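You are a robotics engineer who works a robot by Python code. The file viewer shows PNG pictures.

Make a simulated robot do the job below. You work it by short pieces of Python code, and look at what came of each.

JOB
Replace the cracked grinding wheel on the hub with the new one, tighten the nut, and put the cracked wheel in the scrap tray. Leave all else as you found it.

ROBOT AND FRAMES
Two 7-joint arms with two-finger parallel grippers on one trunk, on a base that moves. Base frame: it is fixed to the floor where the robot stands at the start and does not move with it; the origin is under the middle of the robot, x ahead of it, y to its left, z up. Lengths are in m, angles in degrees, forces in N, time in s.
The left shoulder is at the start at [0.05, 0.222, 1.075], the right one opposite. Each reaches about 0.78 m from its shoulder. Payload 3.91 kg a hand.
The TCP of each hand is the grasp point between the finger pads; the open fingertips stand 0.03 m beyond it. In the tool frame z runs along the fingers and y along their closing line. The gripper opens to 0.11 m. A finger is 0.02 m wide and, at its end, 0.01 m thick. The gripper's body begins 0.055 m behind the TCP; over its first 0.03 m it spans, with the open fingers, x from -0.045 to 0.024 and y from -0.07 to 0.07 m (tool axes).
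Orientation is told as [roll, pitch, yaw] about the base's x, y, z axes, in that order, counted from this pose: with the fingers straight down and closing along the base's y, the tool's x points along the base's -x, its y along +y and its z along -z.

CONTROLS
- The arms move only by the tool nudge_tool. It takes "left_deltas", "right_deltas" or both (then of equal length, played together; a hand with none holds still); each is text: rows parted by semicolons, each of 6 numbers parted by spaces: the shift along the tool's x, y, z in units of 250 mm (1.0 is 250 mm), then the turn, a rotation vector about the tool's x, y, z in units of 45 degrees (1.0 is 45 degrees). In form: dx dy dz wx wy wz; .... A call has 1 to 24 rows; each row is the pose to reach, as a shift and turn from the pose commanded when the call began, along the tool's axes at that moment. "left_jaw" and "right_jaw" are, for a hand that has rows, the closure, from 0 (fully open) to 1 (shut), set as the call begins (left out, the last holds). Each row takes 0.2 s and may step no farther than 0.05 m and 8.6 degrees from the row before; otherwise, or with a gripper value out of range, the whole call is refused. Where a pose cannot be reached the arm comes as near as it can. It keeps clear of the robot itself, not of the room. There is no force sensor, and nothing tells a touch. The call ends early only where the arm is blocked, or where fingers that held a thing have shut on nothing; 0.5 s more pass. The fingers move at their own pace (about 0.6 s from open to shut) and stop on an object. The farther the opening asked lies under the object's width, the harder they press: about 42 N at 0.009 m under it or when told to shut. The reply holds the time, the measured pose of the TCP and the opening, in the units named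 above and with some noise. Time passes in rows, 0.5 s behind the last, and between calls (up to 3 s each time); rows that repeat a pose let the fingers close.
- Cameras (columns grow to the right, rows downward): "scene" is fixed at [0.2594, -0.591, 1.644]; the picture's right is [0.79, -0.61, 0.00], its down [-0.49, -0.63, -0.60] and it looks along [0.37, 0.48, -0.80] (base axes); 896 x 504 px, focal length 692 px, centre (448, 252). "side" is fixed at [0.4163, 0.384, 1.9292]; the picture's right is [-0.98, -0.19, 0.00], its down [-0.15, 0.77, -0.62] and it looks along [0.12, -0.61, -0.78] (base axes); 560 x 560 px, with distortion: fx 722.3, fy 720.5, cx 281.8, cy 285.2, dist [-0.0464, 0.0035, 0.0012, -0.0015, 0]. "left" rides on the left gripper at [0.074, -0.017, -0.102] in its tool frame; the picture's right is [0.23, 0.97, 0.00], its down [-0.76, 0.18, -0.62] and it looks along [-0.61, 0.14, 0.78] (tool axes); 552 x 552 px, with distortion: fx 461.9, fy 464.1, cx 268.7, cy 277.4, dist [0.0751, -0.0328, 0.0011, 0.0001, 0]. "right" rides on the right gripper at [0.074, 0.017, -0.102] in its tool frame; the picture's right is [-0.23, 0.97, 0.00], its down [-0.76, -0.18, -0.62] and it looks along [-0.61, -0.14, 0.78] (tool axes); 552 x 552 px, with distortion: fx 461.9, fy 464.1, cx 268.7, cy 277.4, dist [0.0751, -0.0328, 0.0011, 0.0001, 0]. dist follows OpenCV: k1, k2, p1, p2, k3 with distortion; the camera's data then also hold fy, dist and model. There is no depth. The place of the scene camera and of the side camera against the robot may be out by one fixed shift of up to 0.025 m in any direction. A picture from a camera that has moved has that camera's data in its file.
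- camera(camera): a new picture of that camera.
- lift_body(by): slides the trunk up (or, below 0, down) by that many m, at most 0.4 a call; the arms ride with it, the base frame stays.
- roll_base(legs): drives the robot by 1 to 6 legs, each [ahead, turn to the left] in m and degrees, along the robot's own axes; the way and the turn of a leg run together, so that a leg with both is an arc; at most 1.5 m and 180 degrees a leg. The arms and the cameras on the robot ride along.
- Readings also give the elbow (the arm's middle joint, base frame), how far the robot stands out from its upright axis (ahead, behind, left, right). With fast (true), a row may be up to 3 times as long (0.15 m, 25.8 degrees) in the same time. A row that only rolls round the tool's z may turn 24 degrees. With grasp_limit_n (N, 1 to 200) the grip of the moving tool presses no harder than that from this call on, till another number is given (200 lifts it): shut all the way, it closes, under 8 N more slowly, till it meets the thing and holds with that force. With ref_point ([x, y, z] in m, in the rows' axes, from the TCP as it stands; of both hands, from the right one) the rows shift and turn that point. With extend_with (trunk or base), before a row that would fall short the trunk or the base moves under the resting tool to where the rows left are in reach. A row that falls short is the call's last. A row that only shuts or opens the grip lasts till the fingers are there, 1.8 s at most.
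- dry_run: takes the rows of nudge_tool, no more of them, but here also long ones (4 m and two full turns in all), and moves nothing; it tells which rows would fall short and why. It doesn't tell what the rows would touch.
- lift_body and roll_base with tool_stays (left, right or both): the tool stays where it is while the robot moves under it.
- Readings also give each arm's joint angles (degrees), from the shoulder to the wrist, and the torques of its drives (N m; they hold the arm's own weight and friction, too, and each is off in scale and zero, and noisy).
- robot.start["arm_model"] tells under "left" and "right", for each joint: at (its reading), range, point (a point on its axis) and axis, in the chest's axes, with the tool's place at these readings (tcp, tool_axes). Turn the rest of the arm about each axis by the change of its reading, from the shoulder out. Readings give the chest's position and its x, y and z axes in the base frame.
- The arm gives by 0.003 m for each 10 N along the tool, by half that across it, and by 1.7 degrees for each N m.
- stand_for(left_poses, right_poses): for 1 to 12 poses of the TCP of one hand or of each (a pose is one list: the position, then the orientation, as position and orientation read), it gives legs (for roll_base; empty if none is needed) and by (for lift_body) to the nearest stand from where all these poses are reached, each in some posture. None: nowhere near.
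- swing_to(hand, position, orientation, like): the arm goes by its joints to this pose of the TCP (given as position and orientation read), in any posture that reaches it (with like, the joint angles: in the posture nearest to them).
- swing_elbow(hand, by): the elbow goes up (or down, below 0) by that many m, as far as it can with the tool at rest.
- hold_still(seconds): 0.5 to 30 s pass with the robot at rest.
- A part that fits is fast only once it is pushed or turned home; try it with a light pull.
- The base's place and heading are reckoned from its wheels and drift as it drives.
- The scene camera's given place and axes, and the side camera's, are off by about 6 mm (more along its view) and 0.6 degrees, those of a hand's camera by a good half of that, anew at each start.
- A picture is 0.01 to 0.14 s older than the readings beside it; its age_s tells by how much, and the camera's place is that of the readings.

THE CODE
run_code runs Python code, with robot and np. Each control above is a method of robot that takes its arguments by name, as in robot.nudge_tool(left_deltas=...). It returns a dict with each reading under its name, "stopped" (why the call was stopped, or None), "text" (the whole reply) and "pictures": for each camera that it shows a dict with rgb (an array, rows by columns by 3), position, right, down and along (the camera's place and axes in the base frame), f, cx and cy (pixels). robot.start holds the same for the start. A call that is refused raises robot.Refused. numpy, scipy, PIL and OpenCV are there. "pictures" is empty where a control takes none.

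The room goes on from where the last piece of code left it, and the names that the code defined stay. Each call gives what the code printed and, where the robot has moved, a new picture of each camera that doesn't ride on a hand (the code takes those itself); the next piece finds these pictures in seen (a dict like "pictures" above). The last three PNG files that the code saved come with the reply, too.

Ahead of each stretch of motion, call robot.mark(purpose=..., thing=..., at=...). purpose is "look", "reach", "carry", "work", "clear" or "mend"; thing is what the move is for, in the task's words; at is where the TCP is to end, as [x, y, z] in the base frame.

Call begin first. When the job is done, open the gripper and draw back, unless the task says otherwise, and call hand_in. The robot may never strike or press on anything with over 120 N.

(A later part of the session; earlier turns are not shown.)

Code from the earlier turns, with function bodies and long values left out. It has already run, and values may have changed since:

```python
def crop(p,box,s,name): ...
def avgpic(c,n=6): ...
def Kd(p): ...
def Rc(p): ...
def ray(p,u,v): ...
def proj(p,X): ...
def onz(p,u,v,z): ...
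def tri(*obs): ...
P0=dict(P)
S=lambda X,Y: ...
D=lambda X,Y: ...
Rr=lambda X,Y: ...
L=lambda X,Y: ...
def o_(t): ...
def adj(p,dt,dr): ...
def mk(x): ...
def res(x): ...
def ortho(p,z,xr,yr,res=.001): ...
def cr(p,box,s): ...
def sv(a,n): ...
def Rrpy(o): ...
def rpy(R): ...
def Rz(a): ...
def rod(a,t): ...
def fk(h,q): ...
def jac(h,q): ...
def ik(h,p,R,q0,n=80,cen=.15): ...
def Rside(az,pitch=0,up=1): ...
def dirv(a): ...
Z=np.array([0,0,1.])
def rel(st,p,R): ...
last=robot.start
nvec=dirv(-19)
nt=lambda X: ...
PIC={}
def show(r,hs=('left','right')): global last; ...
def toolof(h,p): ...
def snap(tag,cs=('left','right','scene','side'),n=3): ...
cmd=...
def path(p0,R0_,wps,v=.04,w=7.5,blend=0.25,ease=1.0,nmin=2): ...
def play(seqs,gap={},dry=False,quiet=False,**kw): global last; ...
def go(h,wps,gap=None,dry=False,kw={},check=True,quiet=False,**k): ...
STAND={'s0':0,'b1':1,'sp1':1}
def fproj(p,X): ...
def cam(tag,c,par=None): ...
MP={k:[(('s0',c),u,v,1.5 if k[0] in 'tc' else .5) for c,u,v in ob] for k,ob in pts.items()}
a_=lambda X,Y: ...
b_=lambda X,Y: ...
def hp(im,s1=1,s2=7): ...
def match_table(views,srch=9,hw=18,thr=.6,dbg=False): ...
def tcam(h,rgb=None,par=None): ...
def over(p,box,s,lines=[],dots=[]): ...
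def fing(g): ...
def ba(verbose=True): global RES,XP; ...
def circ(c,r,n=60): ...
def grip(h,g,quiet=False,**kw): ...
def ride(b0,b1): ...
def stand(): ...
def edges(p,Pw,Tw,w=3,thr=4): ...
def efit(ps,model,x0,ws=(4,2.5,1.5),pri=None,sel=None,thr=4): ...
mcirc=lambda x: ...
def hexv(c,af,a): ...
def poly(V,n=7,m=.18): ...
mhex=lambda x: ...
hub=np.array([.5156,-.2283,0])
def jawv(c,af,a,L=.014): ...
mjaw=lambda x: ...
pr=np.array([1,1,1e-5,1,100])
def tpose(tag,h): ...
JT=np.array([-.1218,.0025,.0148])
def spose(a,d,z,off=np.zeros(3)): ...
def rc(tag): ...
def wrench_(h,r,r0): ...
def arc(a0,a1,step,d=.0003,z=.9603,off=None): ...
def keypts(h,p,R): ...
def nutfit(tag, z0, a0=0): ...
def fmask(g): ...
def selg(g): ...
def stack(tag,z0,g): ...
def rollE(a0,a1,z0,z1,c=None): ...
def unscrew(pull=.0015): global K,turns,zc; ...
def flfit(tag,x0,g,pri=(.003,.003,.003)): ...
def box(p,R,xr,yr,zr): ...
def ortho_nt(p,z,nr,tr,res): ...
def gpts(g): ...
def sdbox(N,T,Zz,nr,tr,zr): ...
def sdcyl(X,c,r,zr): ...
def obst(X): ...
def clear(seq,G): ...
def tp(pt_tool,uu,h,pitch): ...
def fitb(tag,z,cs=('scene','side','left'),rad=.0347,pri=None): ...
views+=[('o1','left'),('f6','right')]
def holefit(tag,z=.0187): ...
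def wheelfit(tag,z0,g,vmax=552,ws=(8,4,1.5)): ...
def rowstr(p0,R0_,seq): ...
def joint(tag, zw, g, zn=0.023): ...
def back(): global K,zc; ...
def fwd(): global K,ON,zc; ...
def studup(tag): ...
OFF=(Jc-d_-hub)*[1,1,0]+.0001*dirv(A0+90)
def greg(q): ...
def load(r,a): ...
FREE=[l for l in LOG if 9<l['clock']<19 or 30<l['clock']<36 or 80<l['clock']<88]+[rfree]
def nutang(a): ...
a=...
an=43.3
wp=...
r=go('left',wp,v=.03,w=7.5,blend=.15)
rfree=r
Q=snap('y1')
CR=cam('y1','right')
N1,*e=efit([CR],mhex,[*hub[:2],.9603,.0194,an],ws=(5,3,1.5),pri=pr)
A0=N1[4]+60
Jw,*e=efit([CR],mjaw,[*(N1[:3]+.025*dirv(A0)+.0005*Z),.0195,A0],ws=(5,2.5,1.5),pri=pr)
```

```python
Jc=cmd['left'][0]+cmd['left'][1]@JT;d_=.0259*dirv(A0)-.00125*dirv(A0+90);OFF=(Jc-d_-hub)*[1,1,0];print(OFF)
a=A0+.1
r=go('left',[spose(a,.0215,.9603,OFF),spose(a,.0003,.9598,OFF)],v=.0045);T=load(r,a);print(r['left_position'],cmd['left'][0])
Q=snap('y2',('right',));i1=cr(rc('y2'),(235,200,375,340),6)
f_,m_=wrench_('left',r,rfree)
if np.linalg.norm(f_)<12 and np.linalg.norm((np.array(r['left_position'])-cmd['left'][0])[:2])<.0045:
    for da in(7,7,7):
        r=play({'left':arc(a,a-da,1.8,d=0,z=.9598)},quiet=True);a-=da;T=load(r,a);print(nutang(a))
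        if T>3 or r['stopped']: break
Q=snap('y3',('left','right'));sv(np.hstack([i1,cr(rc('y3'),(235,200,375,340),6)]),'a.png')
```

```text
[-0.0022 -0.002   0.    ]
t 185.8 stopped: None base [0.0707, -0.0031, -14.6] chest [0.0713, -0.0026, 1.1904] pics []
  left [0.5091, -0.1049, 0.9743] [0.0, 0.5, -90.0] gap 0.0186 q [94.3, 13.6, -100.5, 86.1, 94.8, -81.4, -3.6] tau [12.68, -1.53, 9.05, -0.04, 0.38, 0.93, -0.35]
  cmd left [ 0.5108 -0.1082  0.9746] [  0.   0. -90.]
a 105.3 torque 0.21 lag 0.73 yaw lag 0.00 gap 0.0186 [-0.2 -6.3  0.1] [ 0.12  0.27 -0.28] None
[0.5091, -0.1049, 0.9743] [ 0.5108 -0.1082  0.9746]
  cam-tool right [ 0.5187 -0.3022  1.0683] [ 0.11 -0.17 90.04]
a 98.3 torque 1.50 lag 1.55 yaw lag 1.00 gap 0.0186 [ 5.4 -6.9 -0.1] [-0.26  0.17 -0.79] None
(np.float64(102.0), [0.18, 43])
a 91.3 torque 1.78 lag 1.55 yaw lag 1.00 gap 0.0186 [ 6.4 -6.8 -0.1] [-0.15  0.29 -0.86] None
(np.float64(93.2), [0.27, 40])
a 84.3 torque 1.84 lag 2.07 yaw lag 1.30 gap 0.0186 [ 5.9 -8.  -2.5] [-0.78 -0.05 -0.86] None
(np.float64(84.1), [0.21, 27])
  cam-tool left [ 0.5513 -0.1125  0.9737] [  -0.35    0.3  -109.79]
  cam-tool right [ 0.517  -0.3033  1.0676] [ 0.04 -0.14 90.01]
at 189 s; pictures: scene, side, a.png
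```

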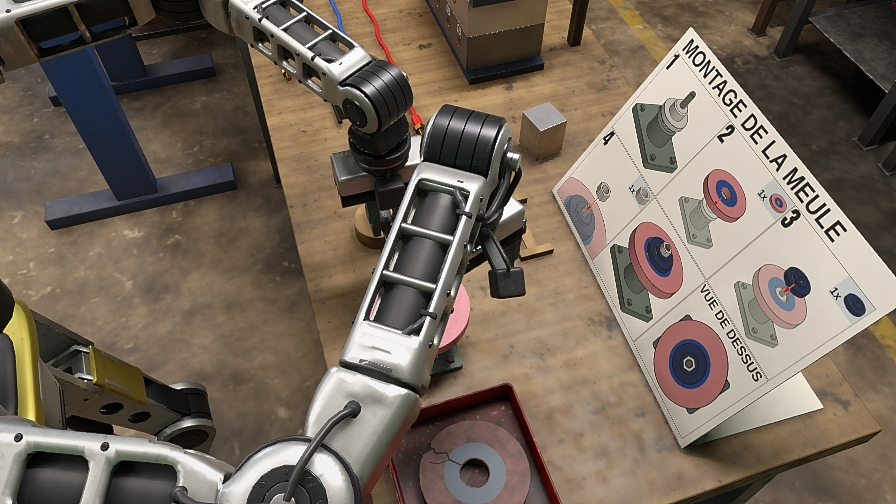

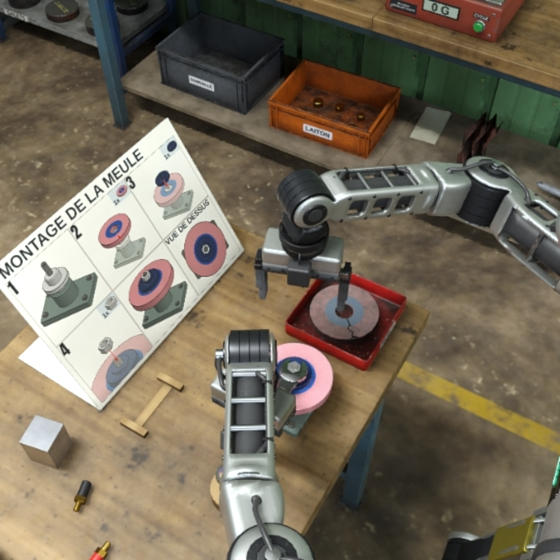

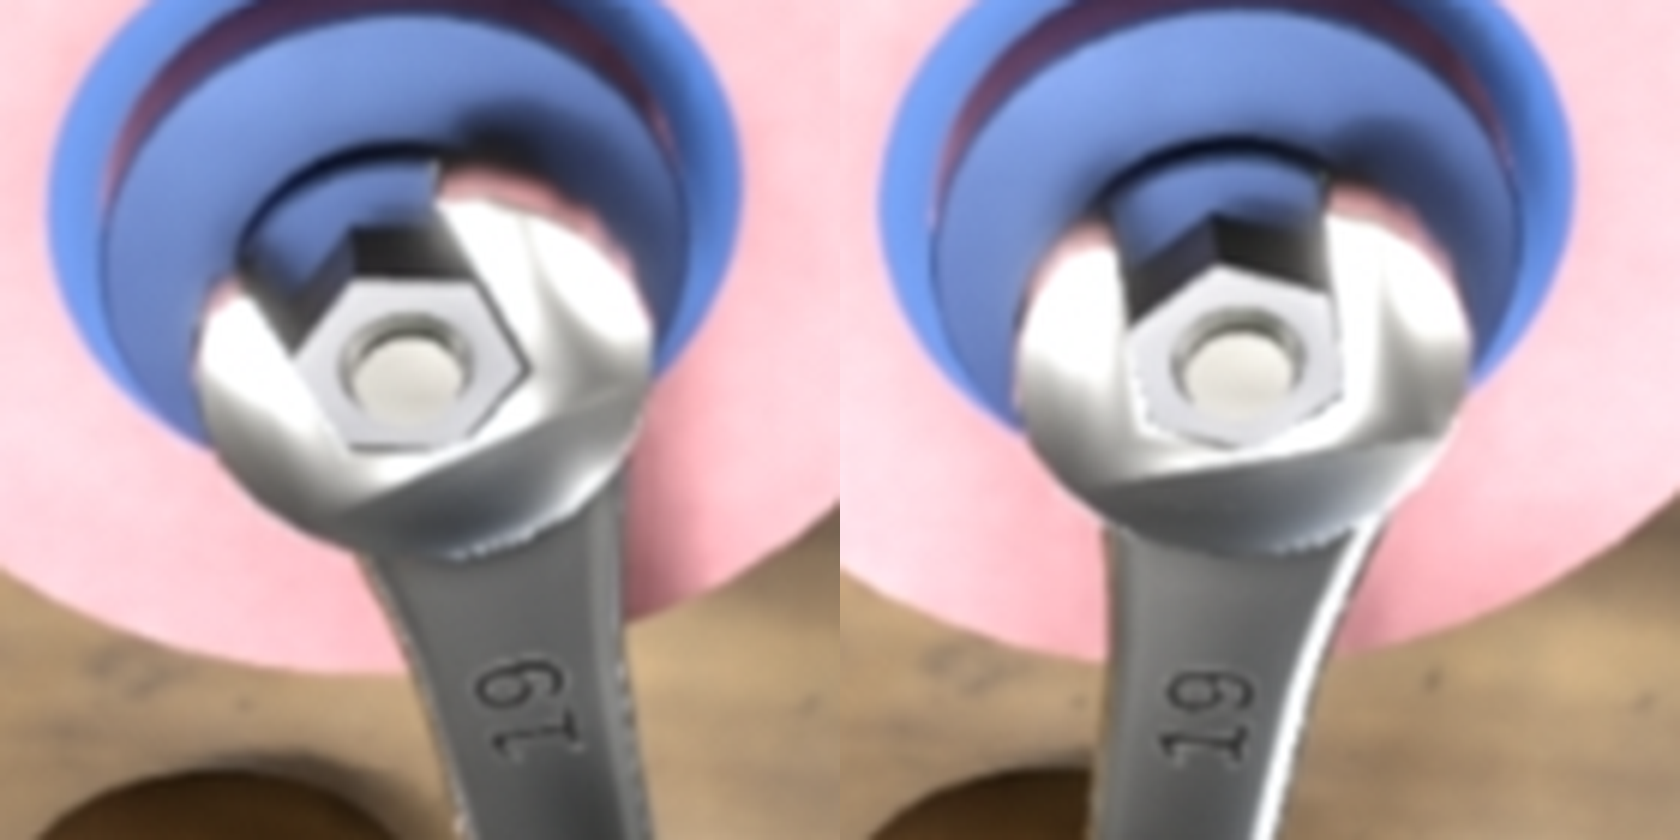

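```python
for i in range(6):
    r=play({'left':arc(a,a-5,1.7,d=.0003,z=.9598)},quiet=True);a-=5;T=load(r,a);print(nutang(a))
    if T>2.7 or r['stopped']: break
Q=snap('y4',('left','right'));sv(np.hstack([cr(rc('y4'),(235,200,375,340),6),cr(rc('y4'),(170,90,450,370),3)]),'a.png')
```

```text
a 79.3 torque 2.11 lag 2.18 yaw lag 1.00 gap 0.0186 [  7.9 -10.2  -1.1] [-0.42  0.19 -0.72] None
(np.float64(81.9), [0.18, 26])
a 74.3 torque 2.49 lag 2.48 yaw lag 1.20 gap 0.0186 [  8.7 -12.7  -2.1] [-0.46  0.17 -0.83] None
(np.float64(76.0), [0.17, 26])
a 69.3 torque 2.42 lag 2.32 yaw lag 1.10 gap 0.0187 [  7.4 -10.9  -1.9] [-1.1  -0.14 -0.94] None
(np.float64(73.9), [0.11, 23])
a 64.3 torque 2.86 lag 2.86 yaw lag 1.30 gap 0.0187 [ 10.3 -14.5  -3.7] [-0.67 -0.02 -0.79] None
(np.float64(67.0), [0.1, 21])
  cam-tool left [ 0.5869 -0.1316  0.9753] [  -0.87    0.06 -129.69]
  cam-tool right [ 0.5167 -0.3028  1.0679] [ 0.01 -0.1  90.01]
at 193 s; pictures: scene, side, a.png
```

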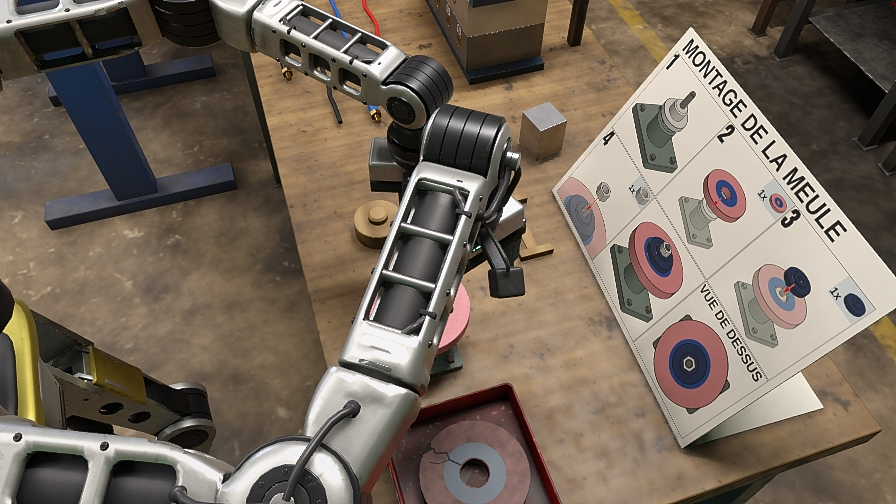

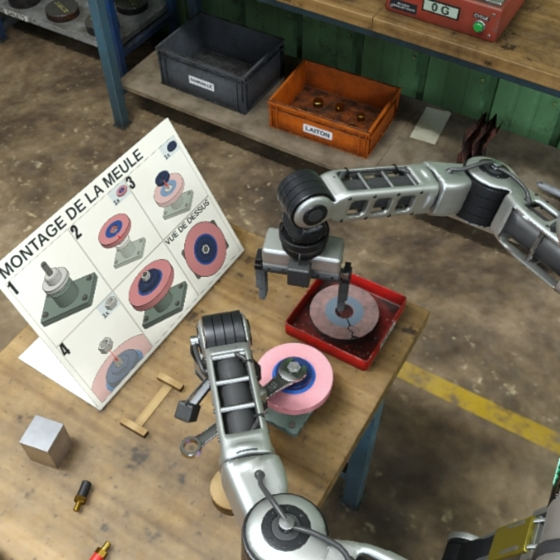

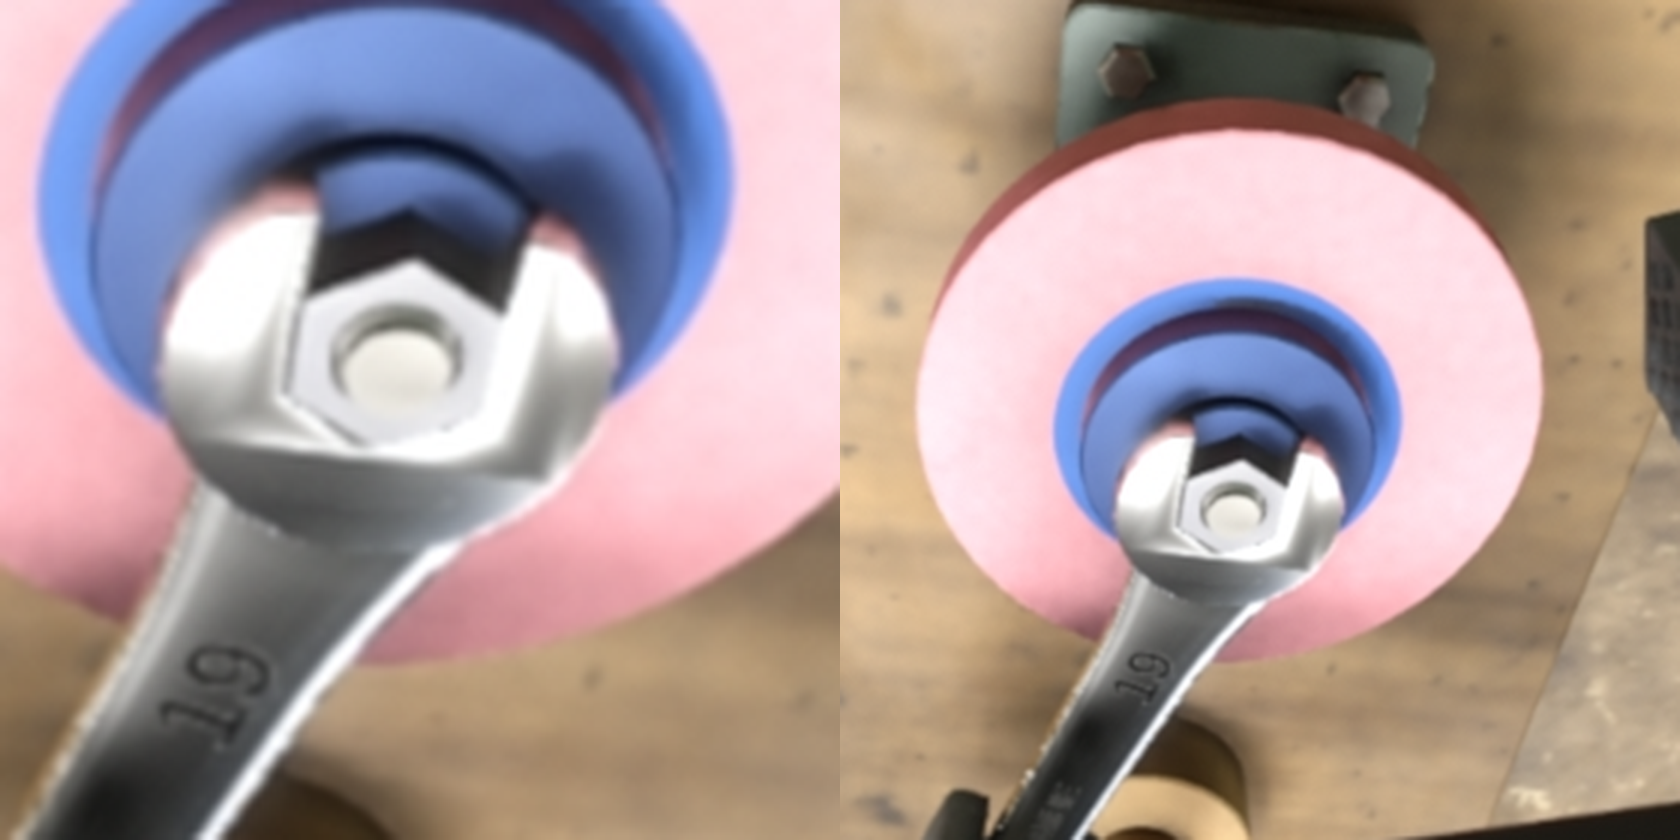

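```python
for i in range(3):
    r=play({'left':arc(a,a-6,2,d=.0005,z=.9598)},quiet=True);a-=6;T=load(r,a);print(nutang(a))
    if T>3.7 or r['stopped']: break
Q=snap('y5',('left','right'));sv(np.hstack([cr(rc('y5'),(235,200,375,340),6),cr(rc('y5'),(170,90,450,370),3)]),'a.png')
```

```text
a 58.3 torque 3.08 lag 3.02 yaw lag 1.30 gap 0.0187 [ 10.5 -15.2  -3.2] [-0.94 -0.21 -0.87] None
(np.float64(62.0), [0.1, 26])
a 52.3 torque 3.39 lag 3.44 yaw lag 1.30 gap 0.0187 [ 11.2 -18.4  -3.5] [-0.7  -0.24 -0.8 ] None
(np.float64(55.8), [0.06, 18])
a 46.3 torque 4.04 lag 3.16 yaw lag 1.30 gap 0.0187 [ 14.3 -20.7  -4.5] [-0.4   0.12 -0.93] None
(np.float64(51.2), [0.08, 27])
  cam-tool left [ 0.6145 -0.1587  0.9735] [  -0.93    0.05 -147.56]
  cam-tool right [ 0.5184 -0.3024  1.0671] [ 0.08  0.02 90.  ]
at 196 s; pictures: scene, side, a.png
```

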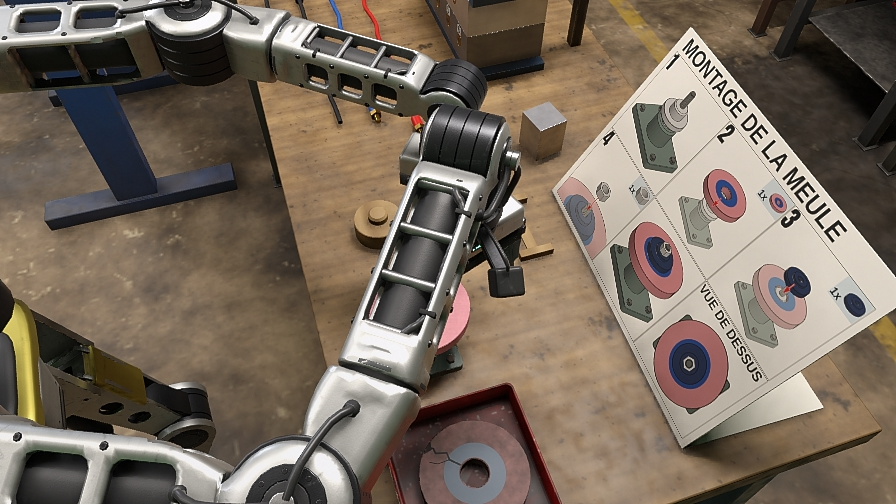

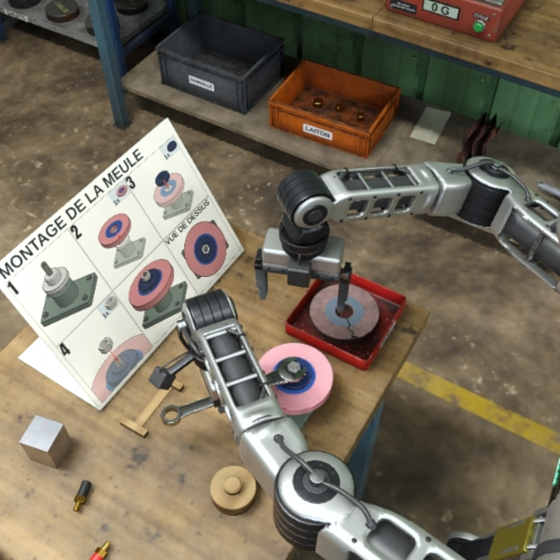

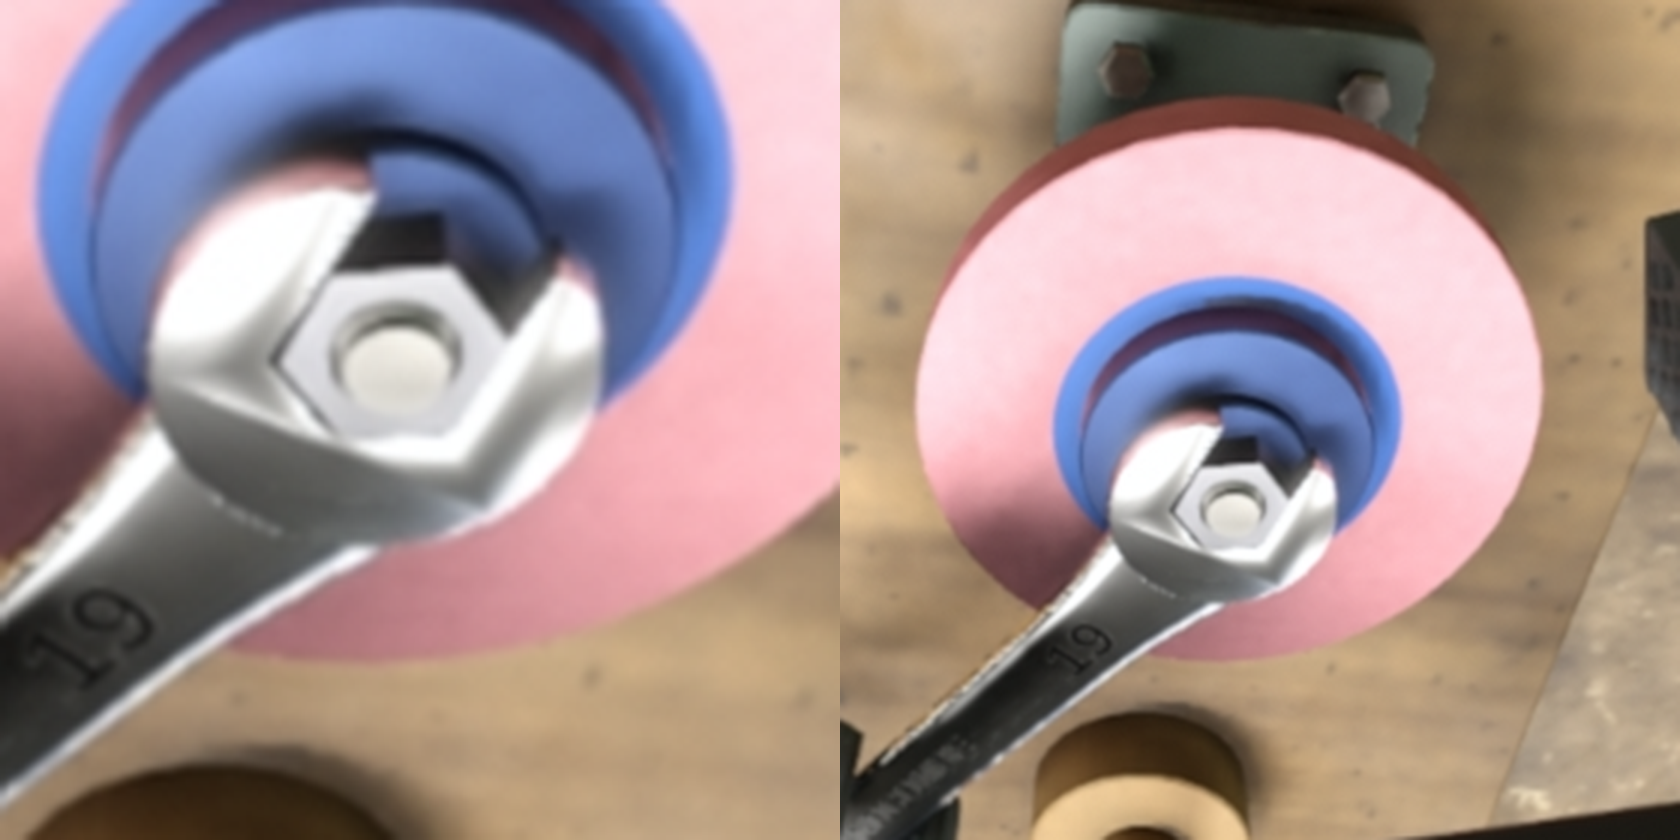

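```python
an=50.3;O2=OFF*.6
robot.mark(purpose='carry',thing='spanner',at=[.749,-.150,.892])
sl_=path(*cmd['left'],[(*spose(an,.001,.960,O2),.005),(*spose(an,.029,.961,O2),.011),(spose(an,.03,.985,O2)[0]+[0,.01,0],Rrpy([0,0,-138])),([.636,-.078,1.0],Rrpy([0,0,-105.7]))],v=.03,blend=.15)
sr=[cmd['right']]*4+path(*cmd['right'],[([.39,-.42,1.11],Rrpy([0,0,50]))],v=.035)
t=play({'left':sl_,'right':sr},dry=True);print(len(sl_),len(sr),t)
if 'every' in t:
    r=play({'left':sl_,'right':sr})
    if not r['stopped']:
        b0=np.array(r['robot x, y, heading']);r=show(robot.roll_base(legs=[[0.12,-4]]));ride(b0,np.array(r['robot x, y, heading']))
        Q=snap('z1');STAND['z1']=3
        sv(np.hstack([cr(Q['left'],(0,0,552,420),2),cr(Q['scene'],(360,250,480,390),6)]),'a.png')
```

```text
12 12 every row is in reach
t 198.6 stopped: None base [0.0707, -0.0031, -14.6] chest [0.0718, -0.0024, 1.1911] pics []
  left [0.6369, -0.0757, 1.0009] [-0.4, 0.1, -105.6] gap 0.0185 q [93.6, 10.4, -97.4, 54.9, 96.9, -86.7, -47.0] tau [14.68, 1.15, 6.42, -0.18, 0.2, -0.26, 0.01]
  right [0.3907, -0.4195, 1.1081] [-0.2, -0.2, 50.1] gap 0.1099 q [93.0, 64.7, -73.0, 103.8, 96.1, -108.7, -24.3] tau [8.58, -1.03, 5.55, -0.72, -0.01, 0.01, 0.0]
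  cmd left [ 0.636 -0.078  1.   ] [   0.     0.  -105.7]
  cmd right [ 0.39 -0.42  1.11] [ 0.  0. 50.]
t 200.1 stopped: None base [0.1923, -0.0375, -18.7] chest [0.1896, -0.0381, 1.1906] pics []
  left [0.7482, -0.1537, 1.0005] [-0.2, 0.2, -109.9] gap 0.0185 q [93.6, 10.4, -97.5, 55.2, 96.8, -86.7, -46.8] tau [15.22, 0.46, 6.4, -0.62, 0.17, -0.27, -0.1]
  right [0.4778, -0.4756, 1.1084] [-0.1, 0.0, 45.9] gap 0.1099 q [93.0, 64.5, -73.0, 103.8, 96.1, -108.7, -24.3] tau [9.06, -0.09, 5.55, -0.32, 0.05, 0.0, 0.04]
  cmd left [ 0.7508 -0.1526  1.    ] [   0.     0.  -109.8]
  cmd right [ 0.481  -0.4762  1.11  ] [ 0.   0.  45.9]
  cam-tool left [ 0.747  -0.1547  1.0007] [  -0.19    0.35 -109.99]
  cam-tool right [ 0.4786 -0.4779  1.1074] [-0.25 -0.15 45.82]
at 200 s; pictures: scene, side, a.png
```

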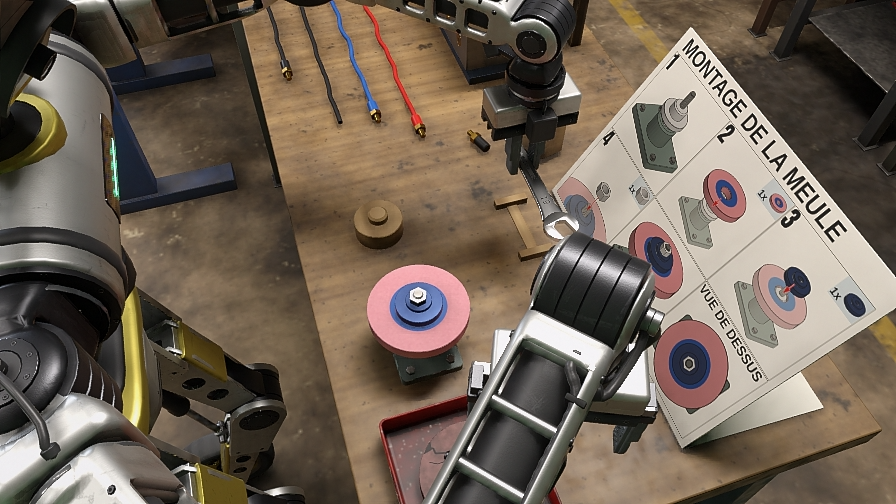

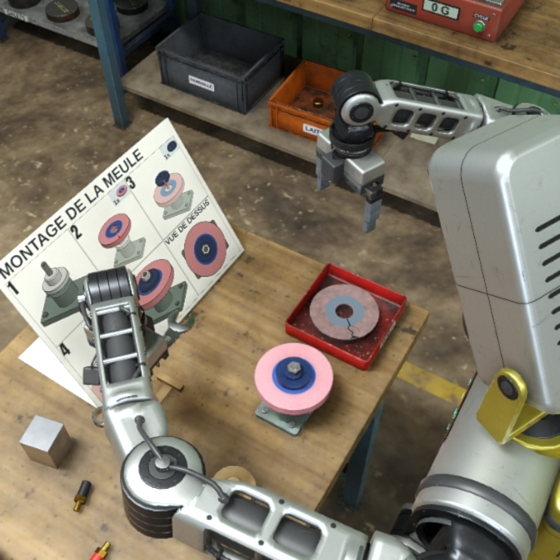

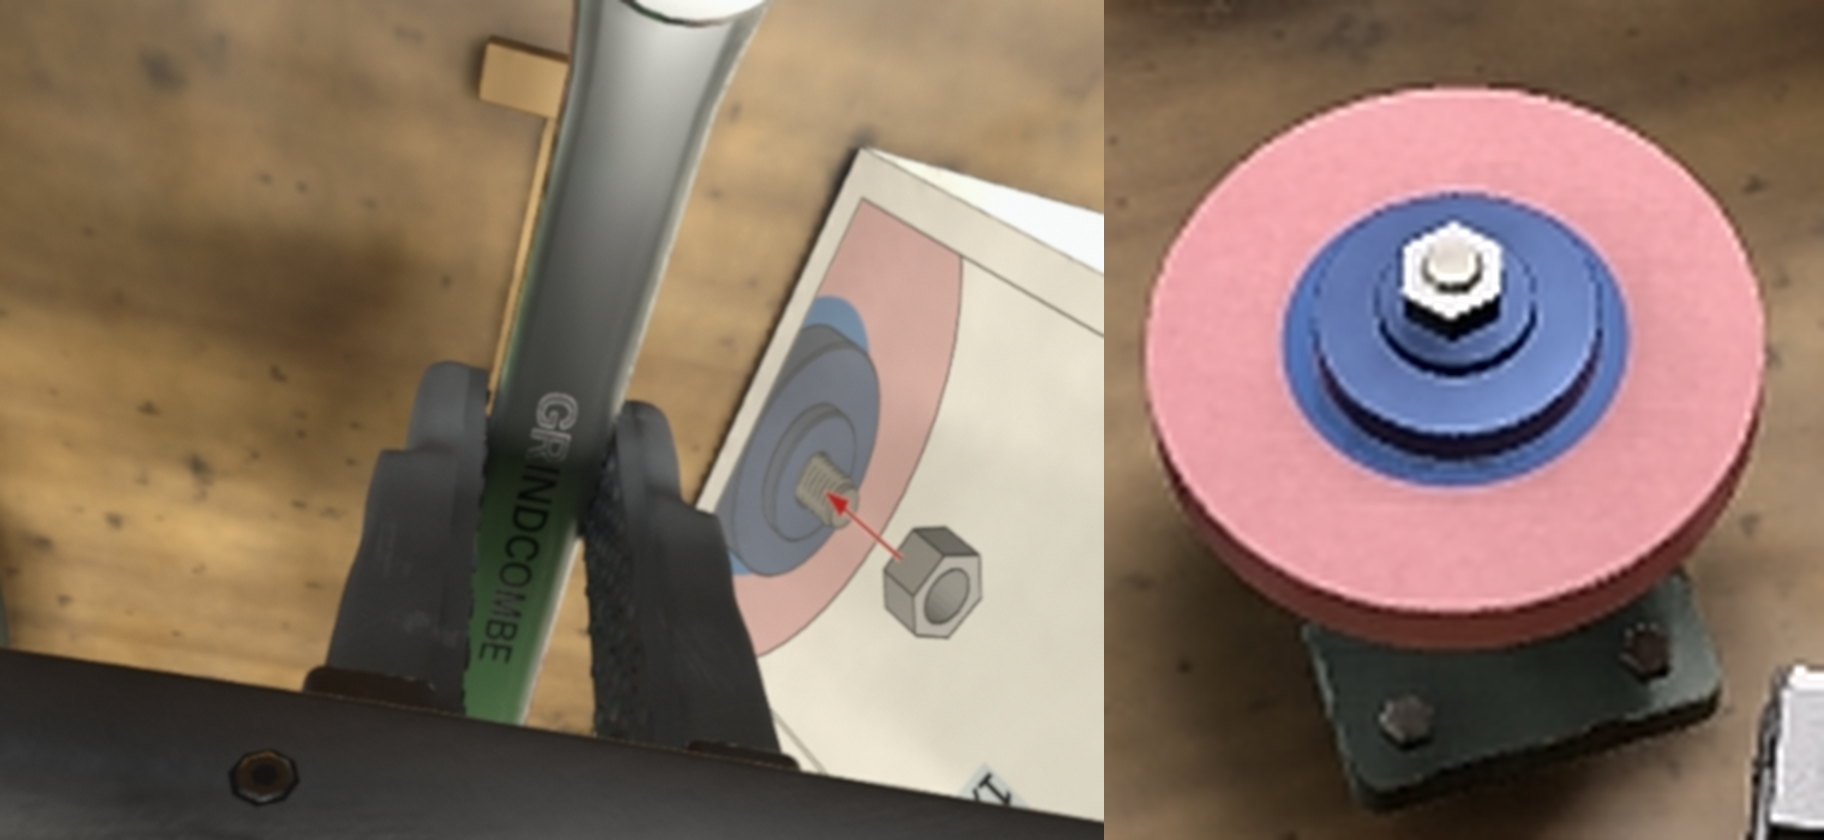

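```python
MP['restC'].append((('z1','left'),239.5,49,.7));MP['cin'].append((('z1','left'),431,99,.7))
views+=[('z1','left'),('z1','right')];ba(False);match_table(views);ba(False)
p_,R_=tpose('z1','left');pg,Rg=tpose('sp3','left');print(p_,rpy(R_),pg,rpy(Rg))
cmd['left']=(p_,Rrpy([0,0,rpy(R_)[2]]));r0=last
r=go('left',[(pg+.04*Z,Rrpy([0,0,rpy(Rg)[2]])),(pg+.012*Z,None,.02),(pg+.0002*Z,None,.005)],v=.03)
print(wrench_('left',r,r0))
Q=snap('z2',('left','scene'));STAND['z2']=3
sv(np.hstack([cr(PIC[t]['left'],(130,0,430,400),2) for t in('sp3','z2')]),'a.png')
```

```text
224 {('s0', 'scene'): 171, ('s0', 'side'): 153, ('m0', 'left'): 18, ('b1', 'left'): 53, ('n1', 'left'): 62, ('m1', 'right'): 44, ('z1', 'right'): 82, ('o1', 'left'): 55, ('sp1', 'left'): 15, ('z1', 'left'): 30, ('s0', 'left'): 40, ('sp4', 'left'): 20, ('f6', 'right'): 20, ('b1', 'right'): 15, ('s0', 'right'): 20, ('m0', 'right'): 9, ('p1', 'right'): 6, ('sp1', 'scene'): 7, ('sp1', 'side'): 2}
[ 0.7441 -0.1522  1.001 ] [  -0.1912    0.2917 -110.0224] [ 0.7494 -0.1502  0.8913] [   0.1889    0.0732 -109.5971]
t 202.5 stopped: None base [0.1928, -0.0377, -18.7] chest [0.1897, -0.0381, 1.1907] pics []
  left [0.7538, -0.1506, 0.8921] [-0.2, 0.1, -109.4] gap 0.0185 q [82.6, 7.6, -100.9, 47.9, 92.5, -76.5, -49.8] tau [13.01, 0.64, 4.82, 0.14, 0.06, -0.43, -0.12]
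  cmd left [ 0.7494 -0.1502  0.8915] [   0.     0.  -109.6]
(array([-4.1,  2.6, -3.8]), array([-0.27, -0.79, -0.03]))
  cam-tool left [ 0.7525 -0.1524  0.8914] [  -0.24    0.09 -109.27]
at 203 s; pictures: scene, side, a.png
```

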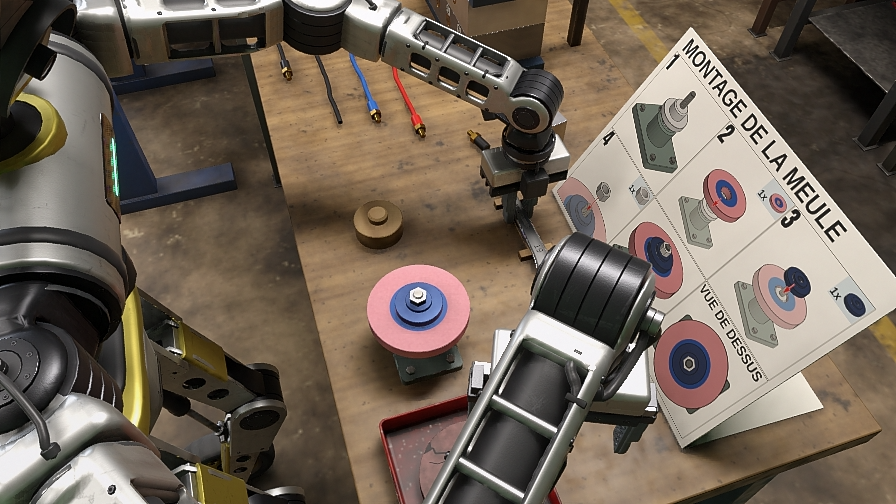

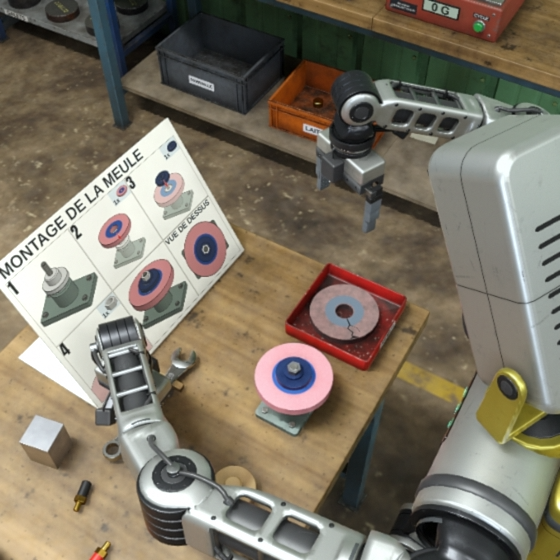

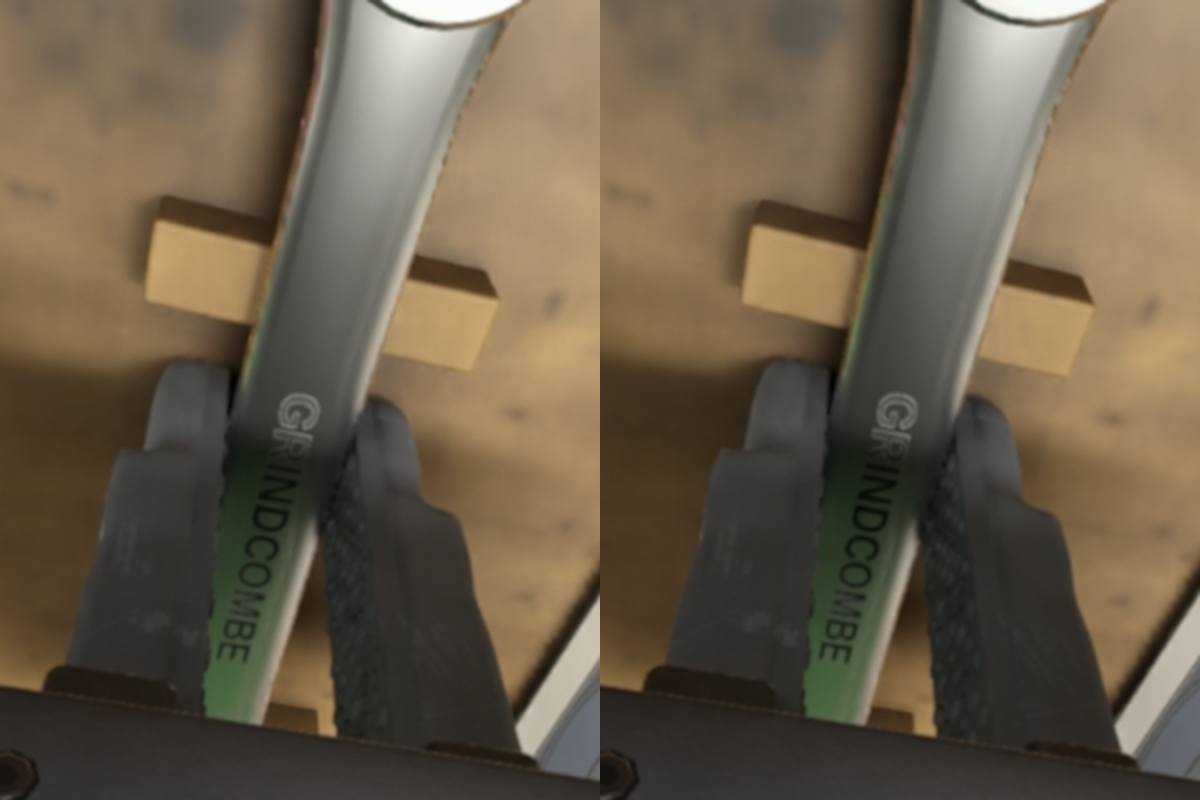

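```python
END=np.array([.58,.06,1.11]);robot.mark(purpose='clear',thing='spanner',at=[float(v) for v in END])
s1=[cmd['left']]+path(*cmd['left'],[(pg+.025*Z,None,.015),(pg+.11*Z-.015*nvec,None),(END,Rrpy([0,0,-95]))])
t=play({'left':s1},dry=True);print(t,len(s1))
if 'every' in t:
    k=next(i for i,(p,R) in enumerate(s1) if p[2]>.99)+1
    r=play({'left':s1[:k]},{'left':.05});Q=snap('z3',('left',))
    r=play({'left':s1[k:]},{'left':.11})
Q=snap('z4',n=4);STAND['z4']=3
print('wheel',fitb('z4',.936,('scene','side')))
print('nut',efit([cam('z4','right'),cam('z4','scene')],mhex,[*hub[:2],.96,.0194,51],ws=(3,2,1.5)))
sv(np.vstack([cr(P0['scene'],(230,0,896,504),1.3),cr(Q['scene'],(230,0,896,504),1.3)]),'a.png')
sv(np.hstack([cr(P0['side'],(0,240,430,560),2),cr(Q['side'],(0,240,430,560),2)]),'b.png')
sv(np.hstack([cr(PIC['z3']['left'],(0,0,552,400),1.6),cr(Q['right'],(0,0,552,400),1.6)]),'c.png')
```

```text
every row is in reach 14
t 204.4 stopped: None base [0.1928, -0.0377, -18.7] chest [0.1899, -0.0382, 1.191] pics []
  left [0.7342, -0.139, 1.0015] [0.0, 0.2, -109.4] gap 0.0499 q [94.1, 15.3, -97.4, 64.1, 96.3, -86.1, -42.1] tau [13.86, 0.46, 6.47, -0.59, 0.16, -0.3, -0.12]
  cmd left [ 0.7314 -0.1397  1.0009] [   0.      0.   -109.18]
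  cam-tool left [ 0.7327 -0.1409  1.0021] [   0.12    0.1  -109.26]
t 206.6 stopped: None base [0.1928, -0.0377, -18.7] chest [0.1903, -0.0383, 1.19] pics []
  left [0.5835, 0.0593, 1.1118] [0.1, 0.3, -95.2] gap 0.1098 q [111.4, 59.3, -90.5, 123.6, 109.1, -99.1, -10.7] tau [7.27, -1.55, 5.84, -1.4, 0.14, -0.26, -0.11]
  cmd left [0.58 0.06 1.11] [  0.   0. -95.]
  cam-tool left [0.5843 0.0573 1.1126] [  0.07   0.29 -95.2 ]
  cam-tool right [ 0.4787 -0.478   1.1076] [-0.27 -0.17 45.8 ]
wheel (array([ 0.5153, -0.2288,  0.9359]), 0.1, 180)
nut (array([ 0.5136, -0.2309,  0.9642,  0.0191, 51.546 ]), 0.18, 62)
at 207 s; pictures: scene, side, a.png, b.png, c.png
```

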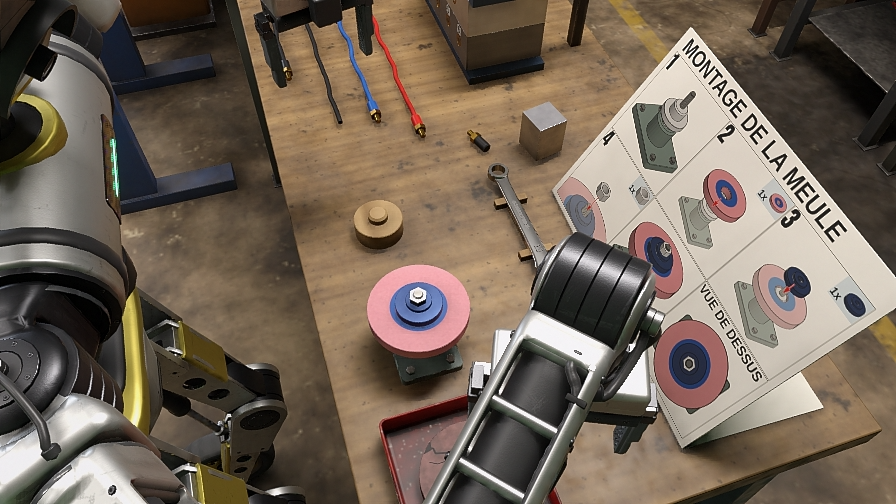

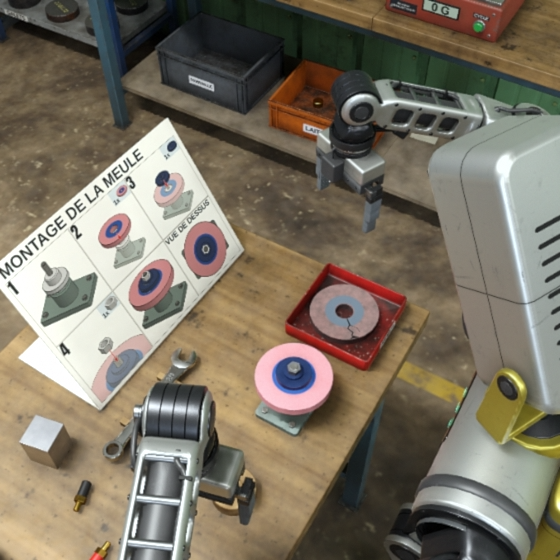

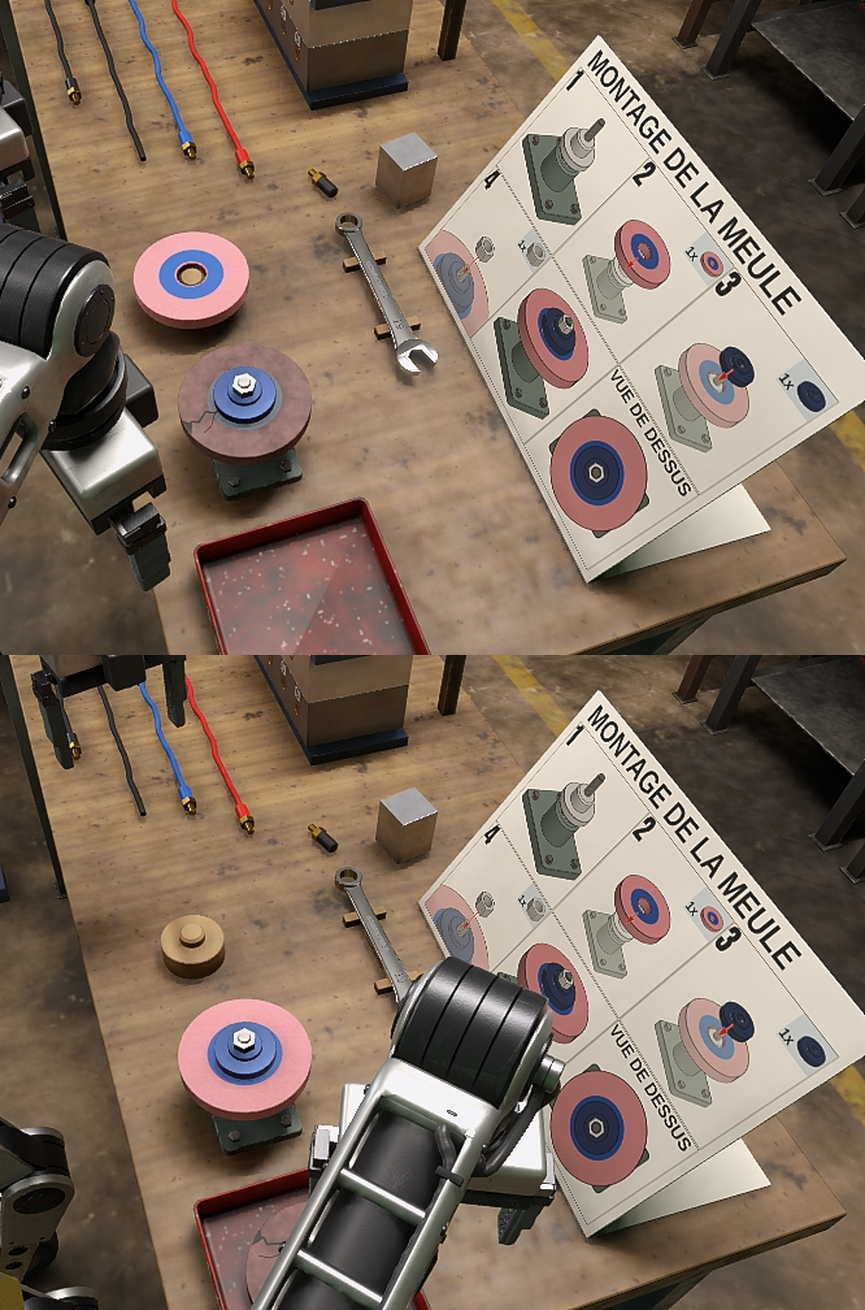

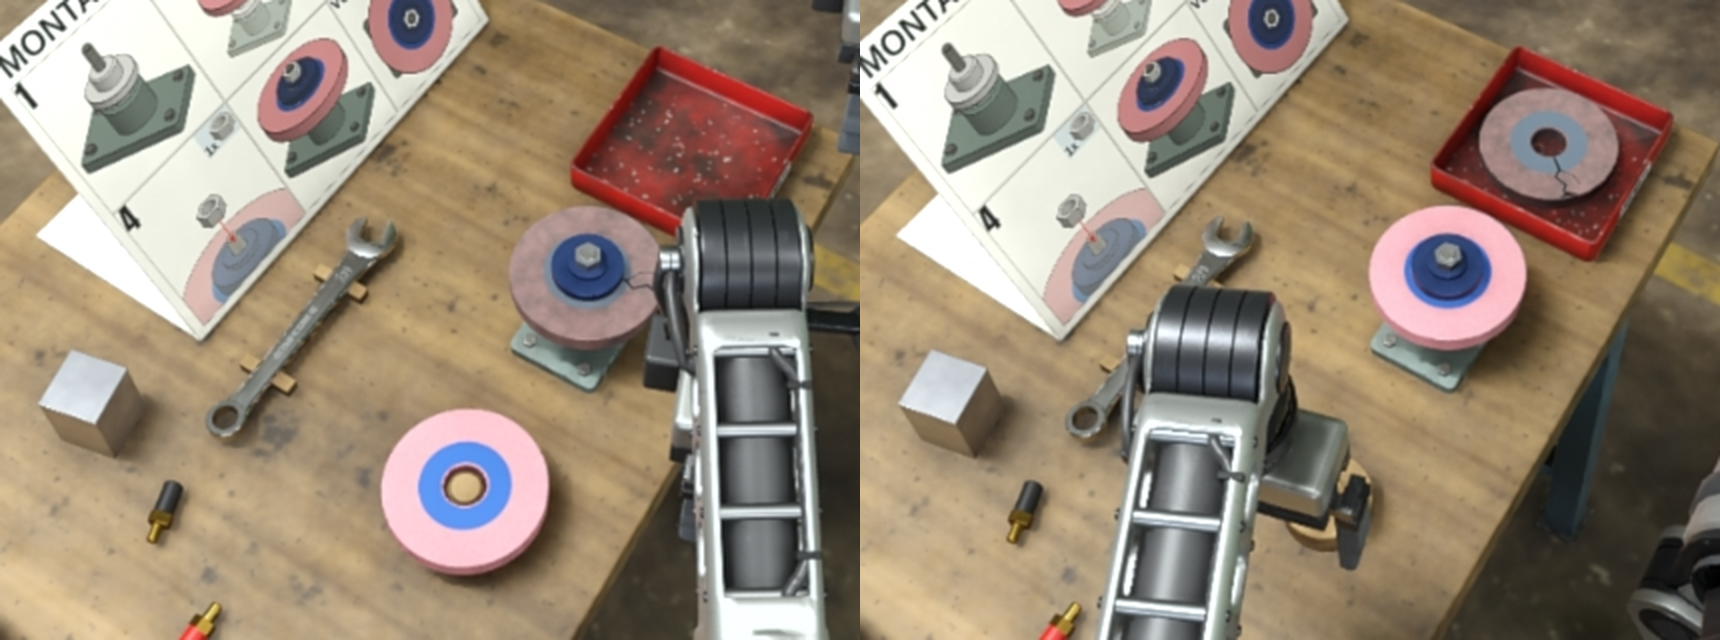

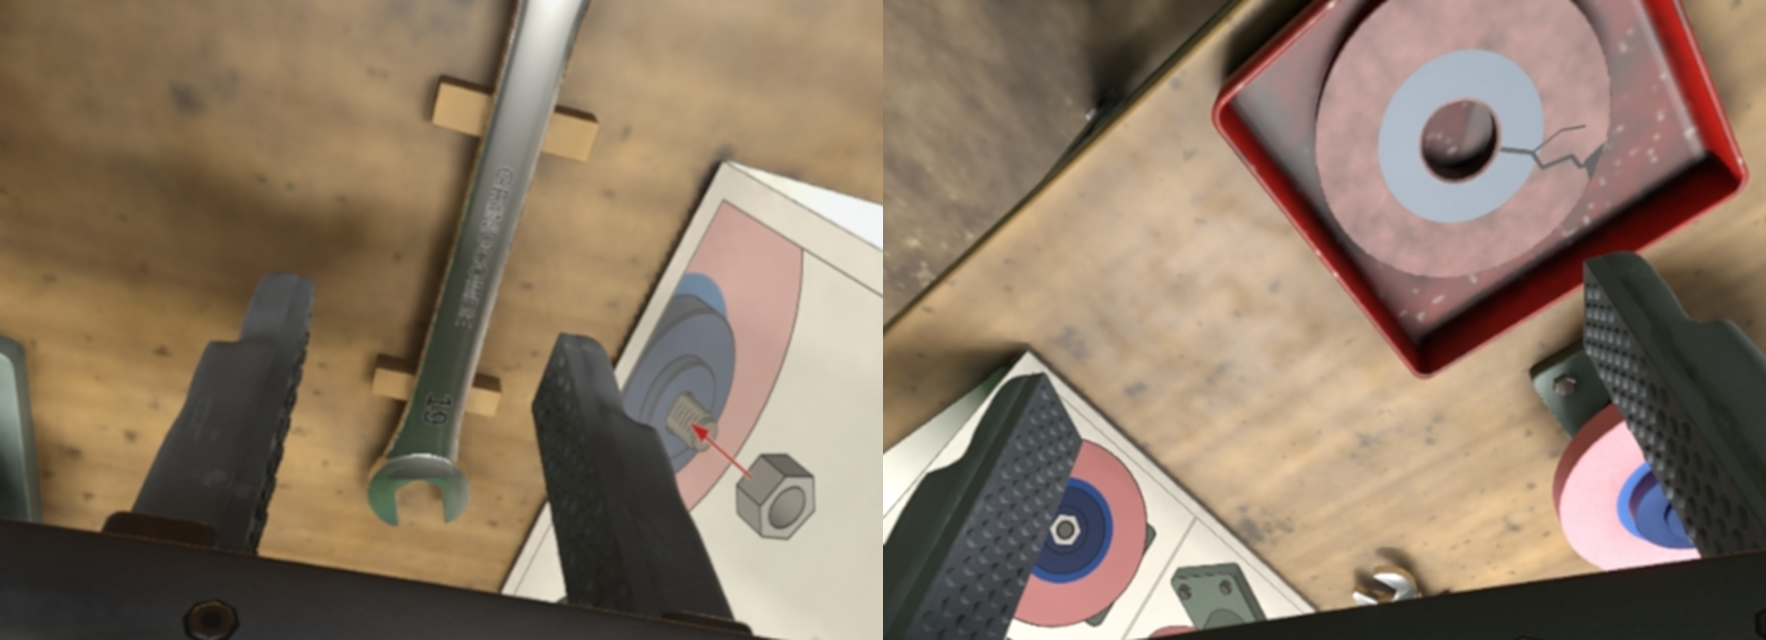

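Request:
hand_in()

```text
Handed in.
```

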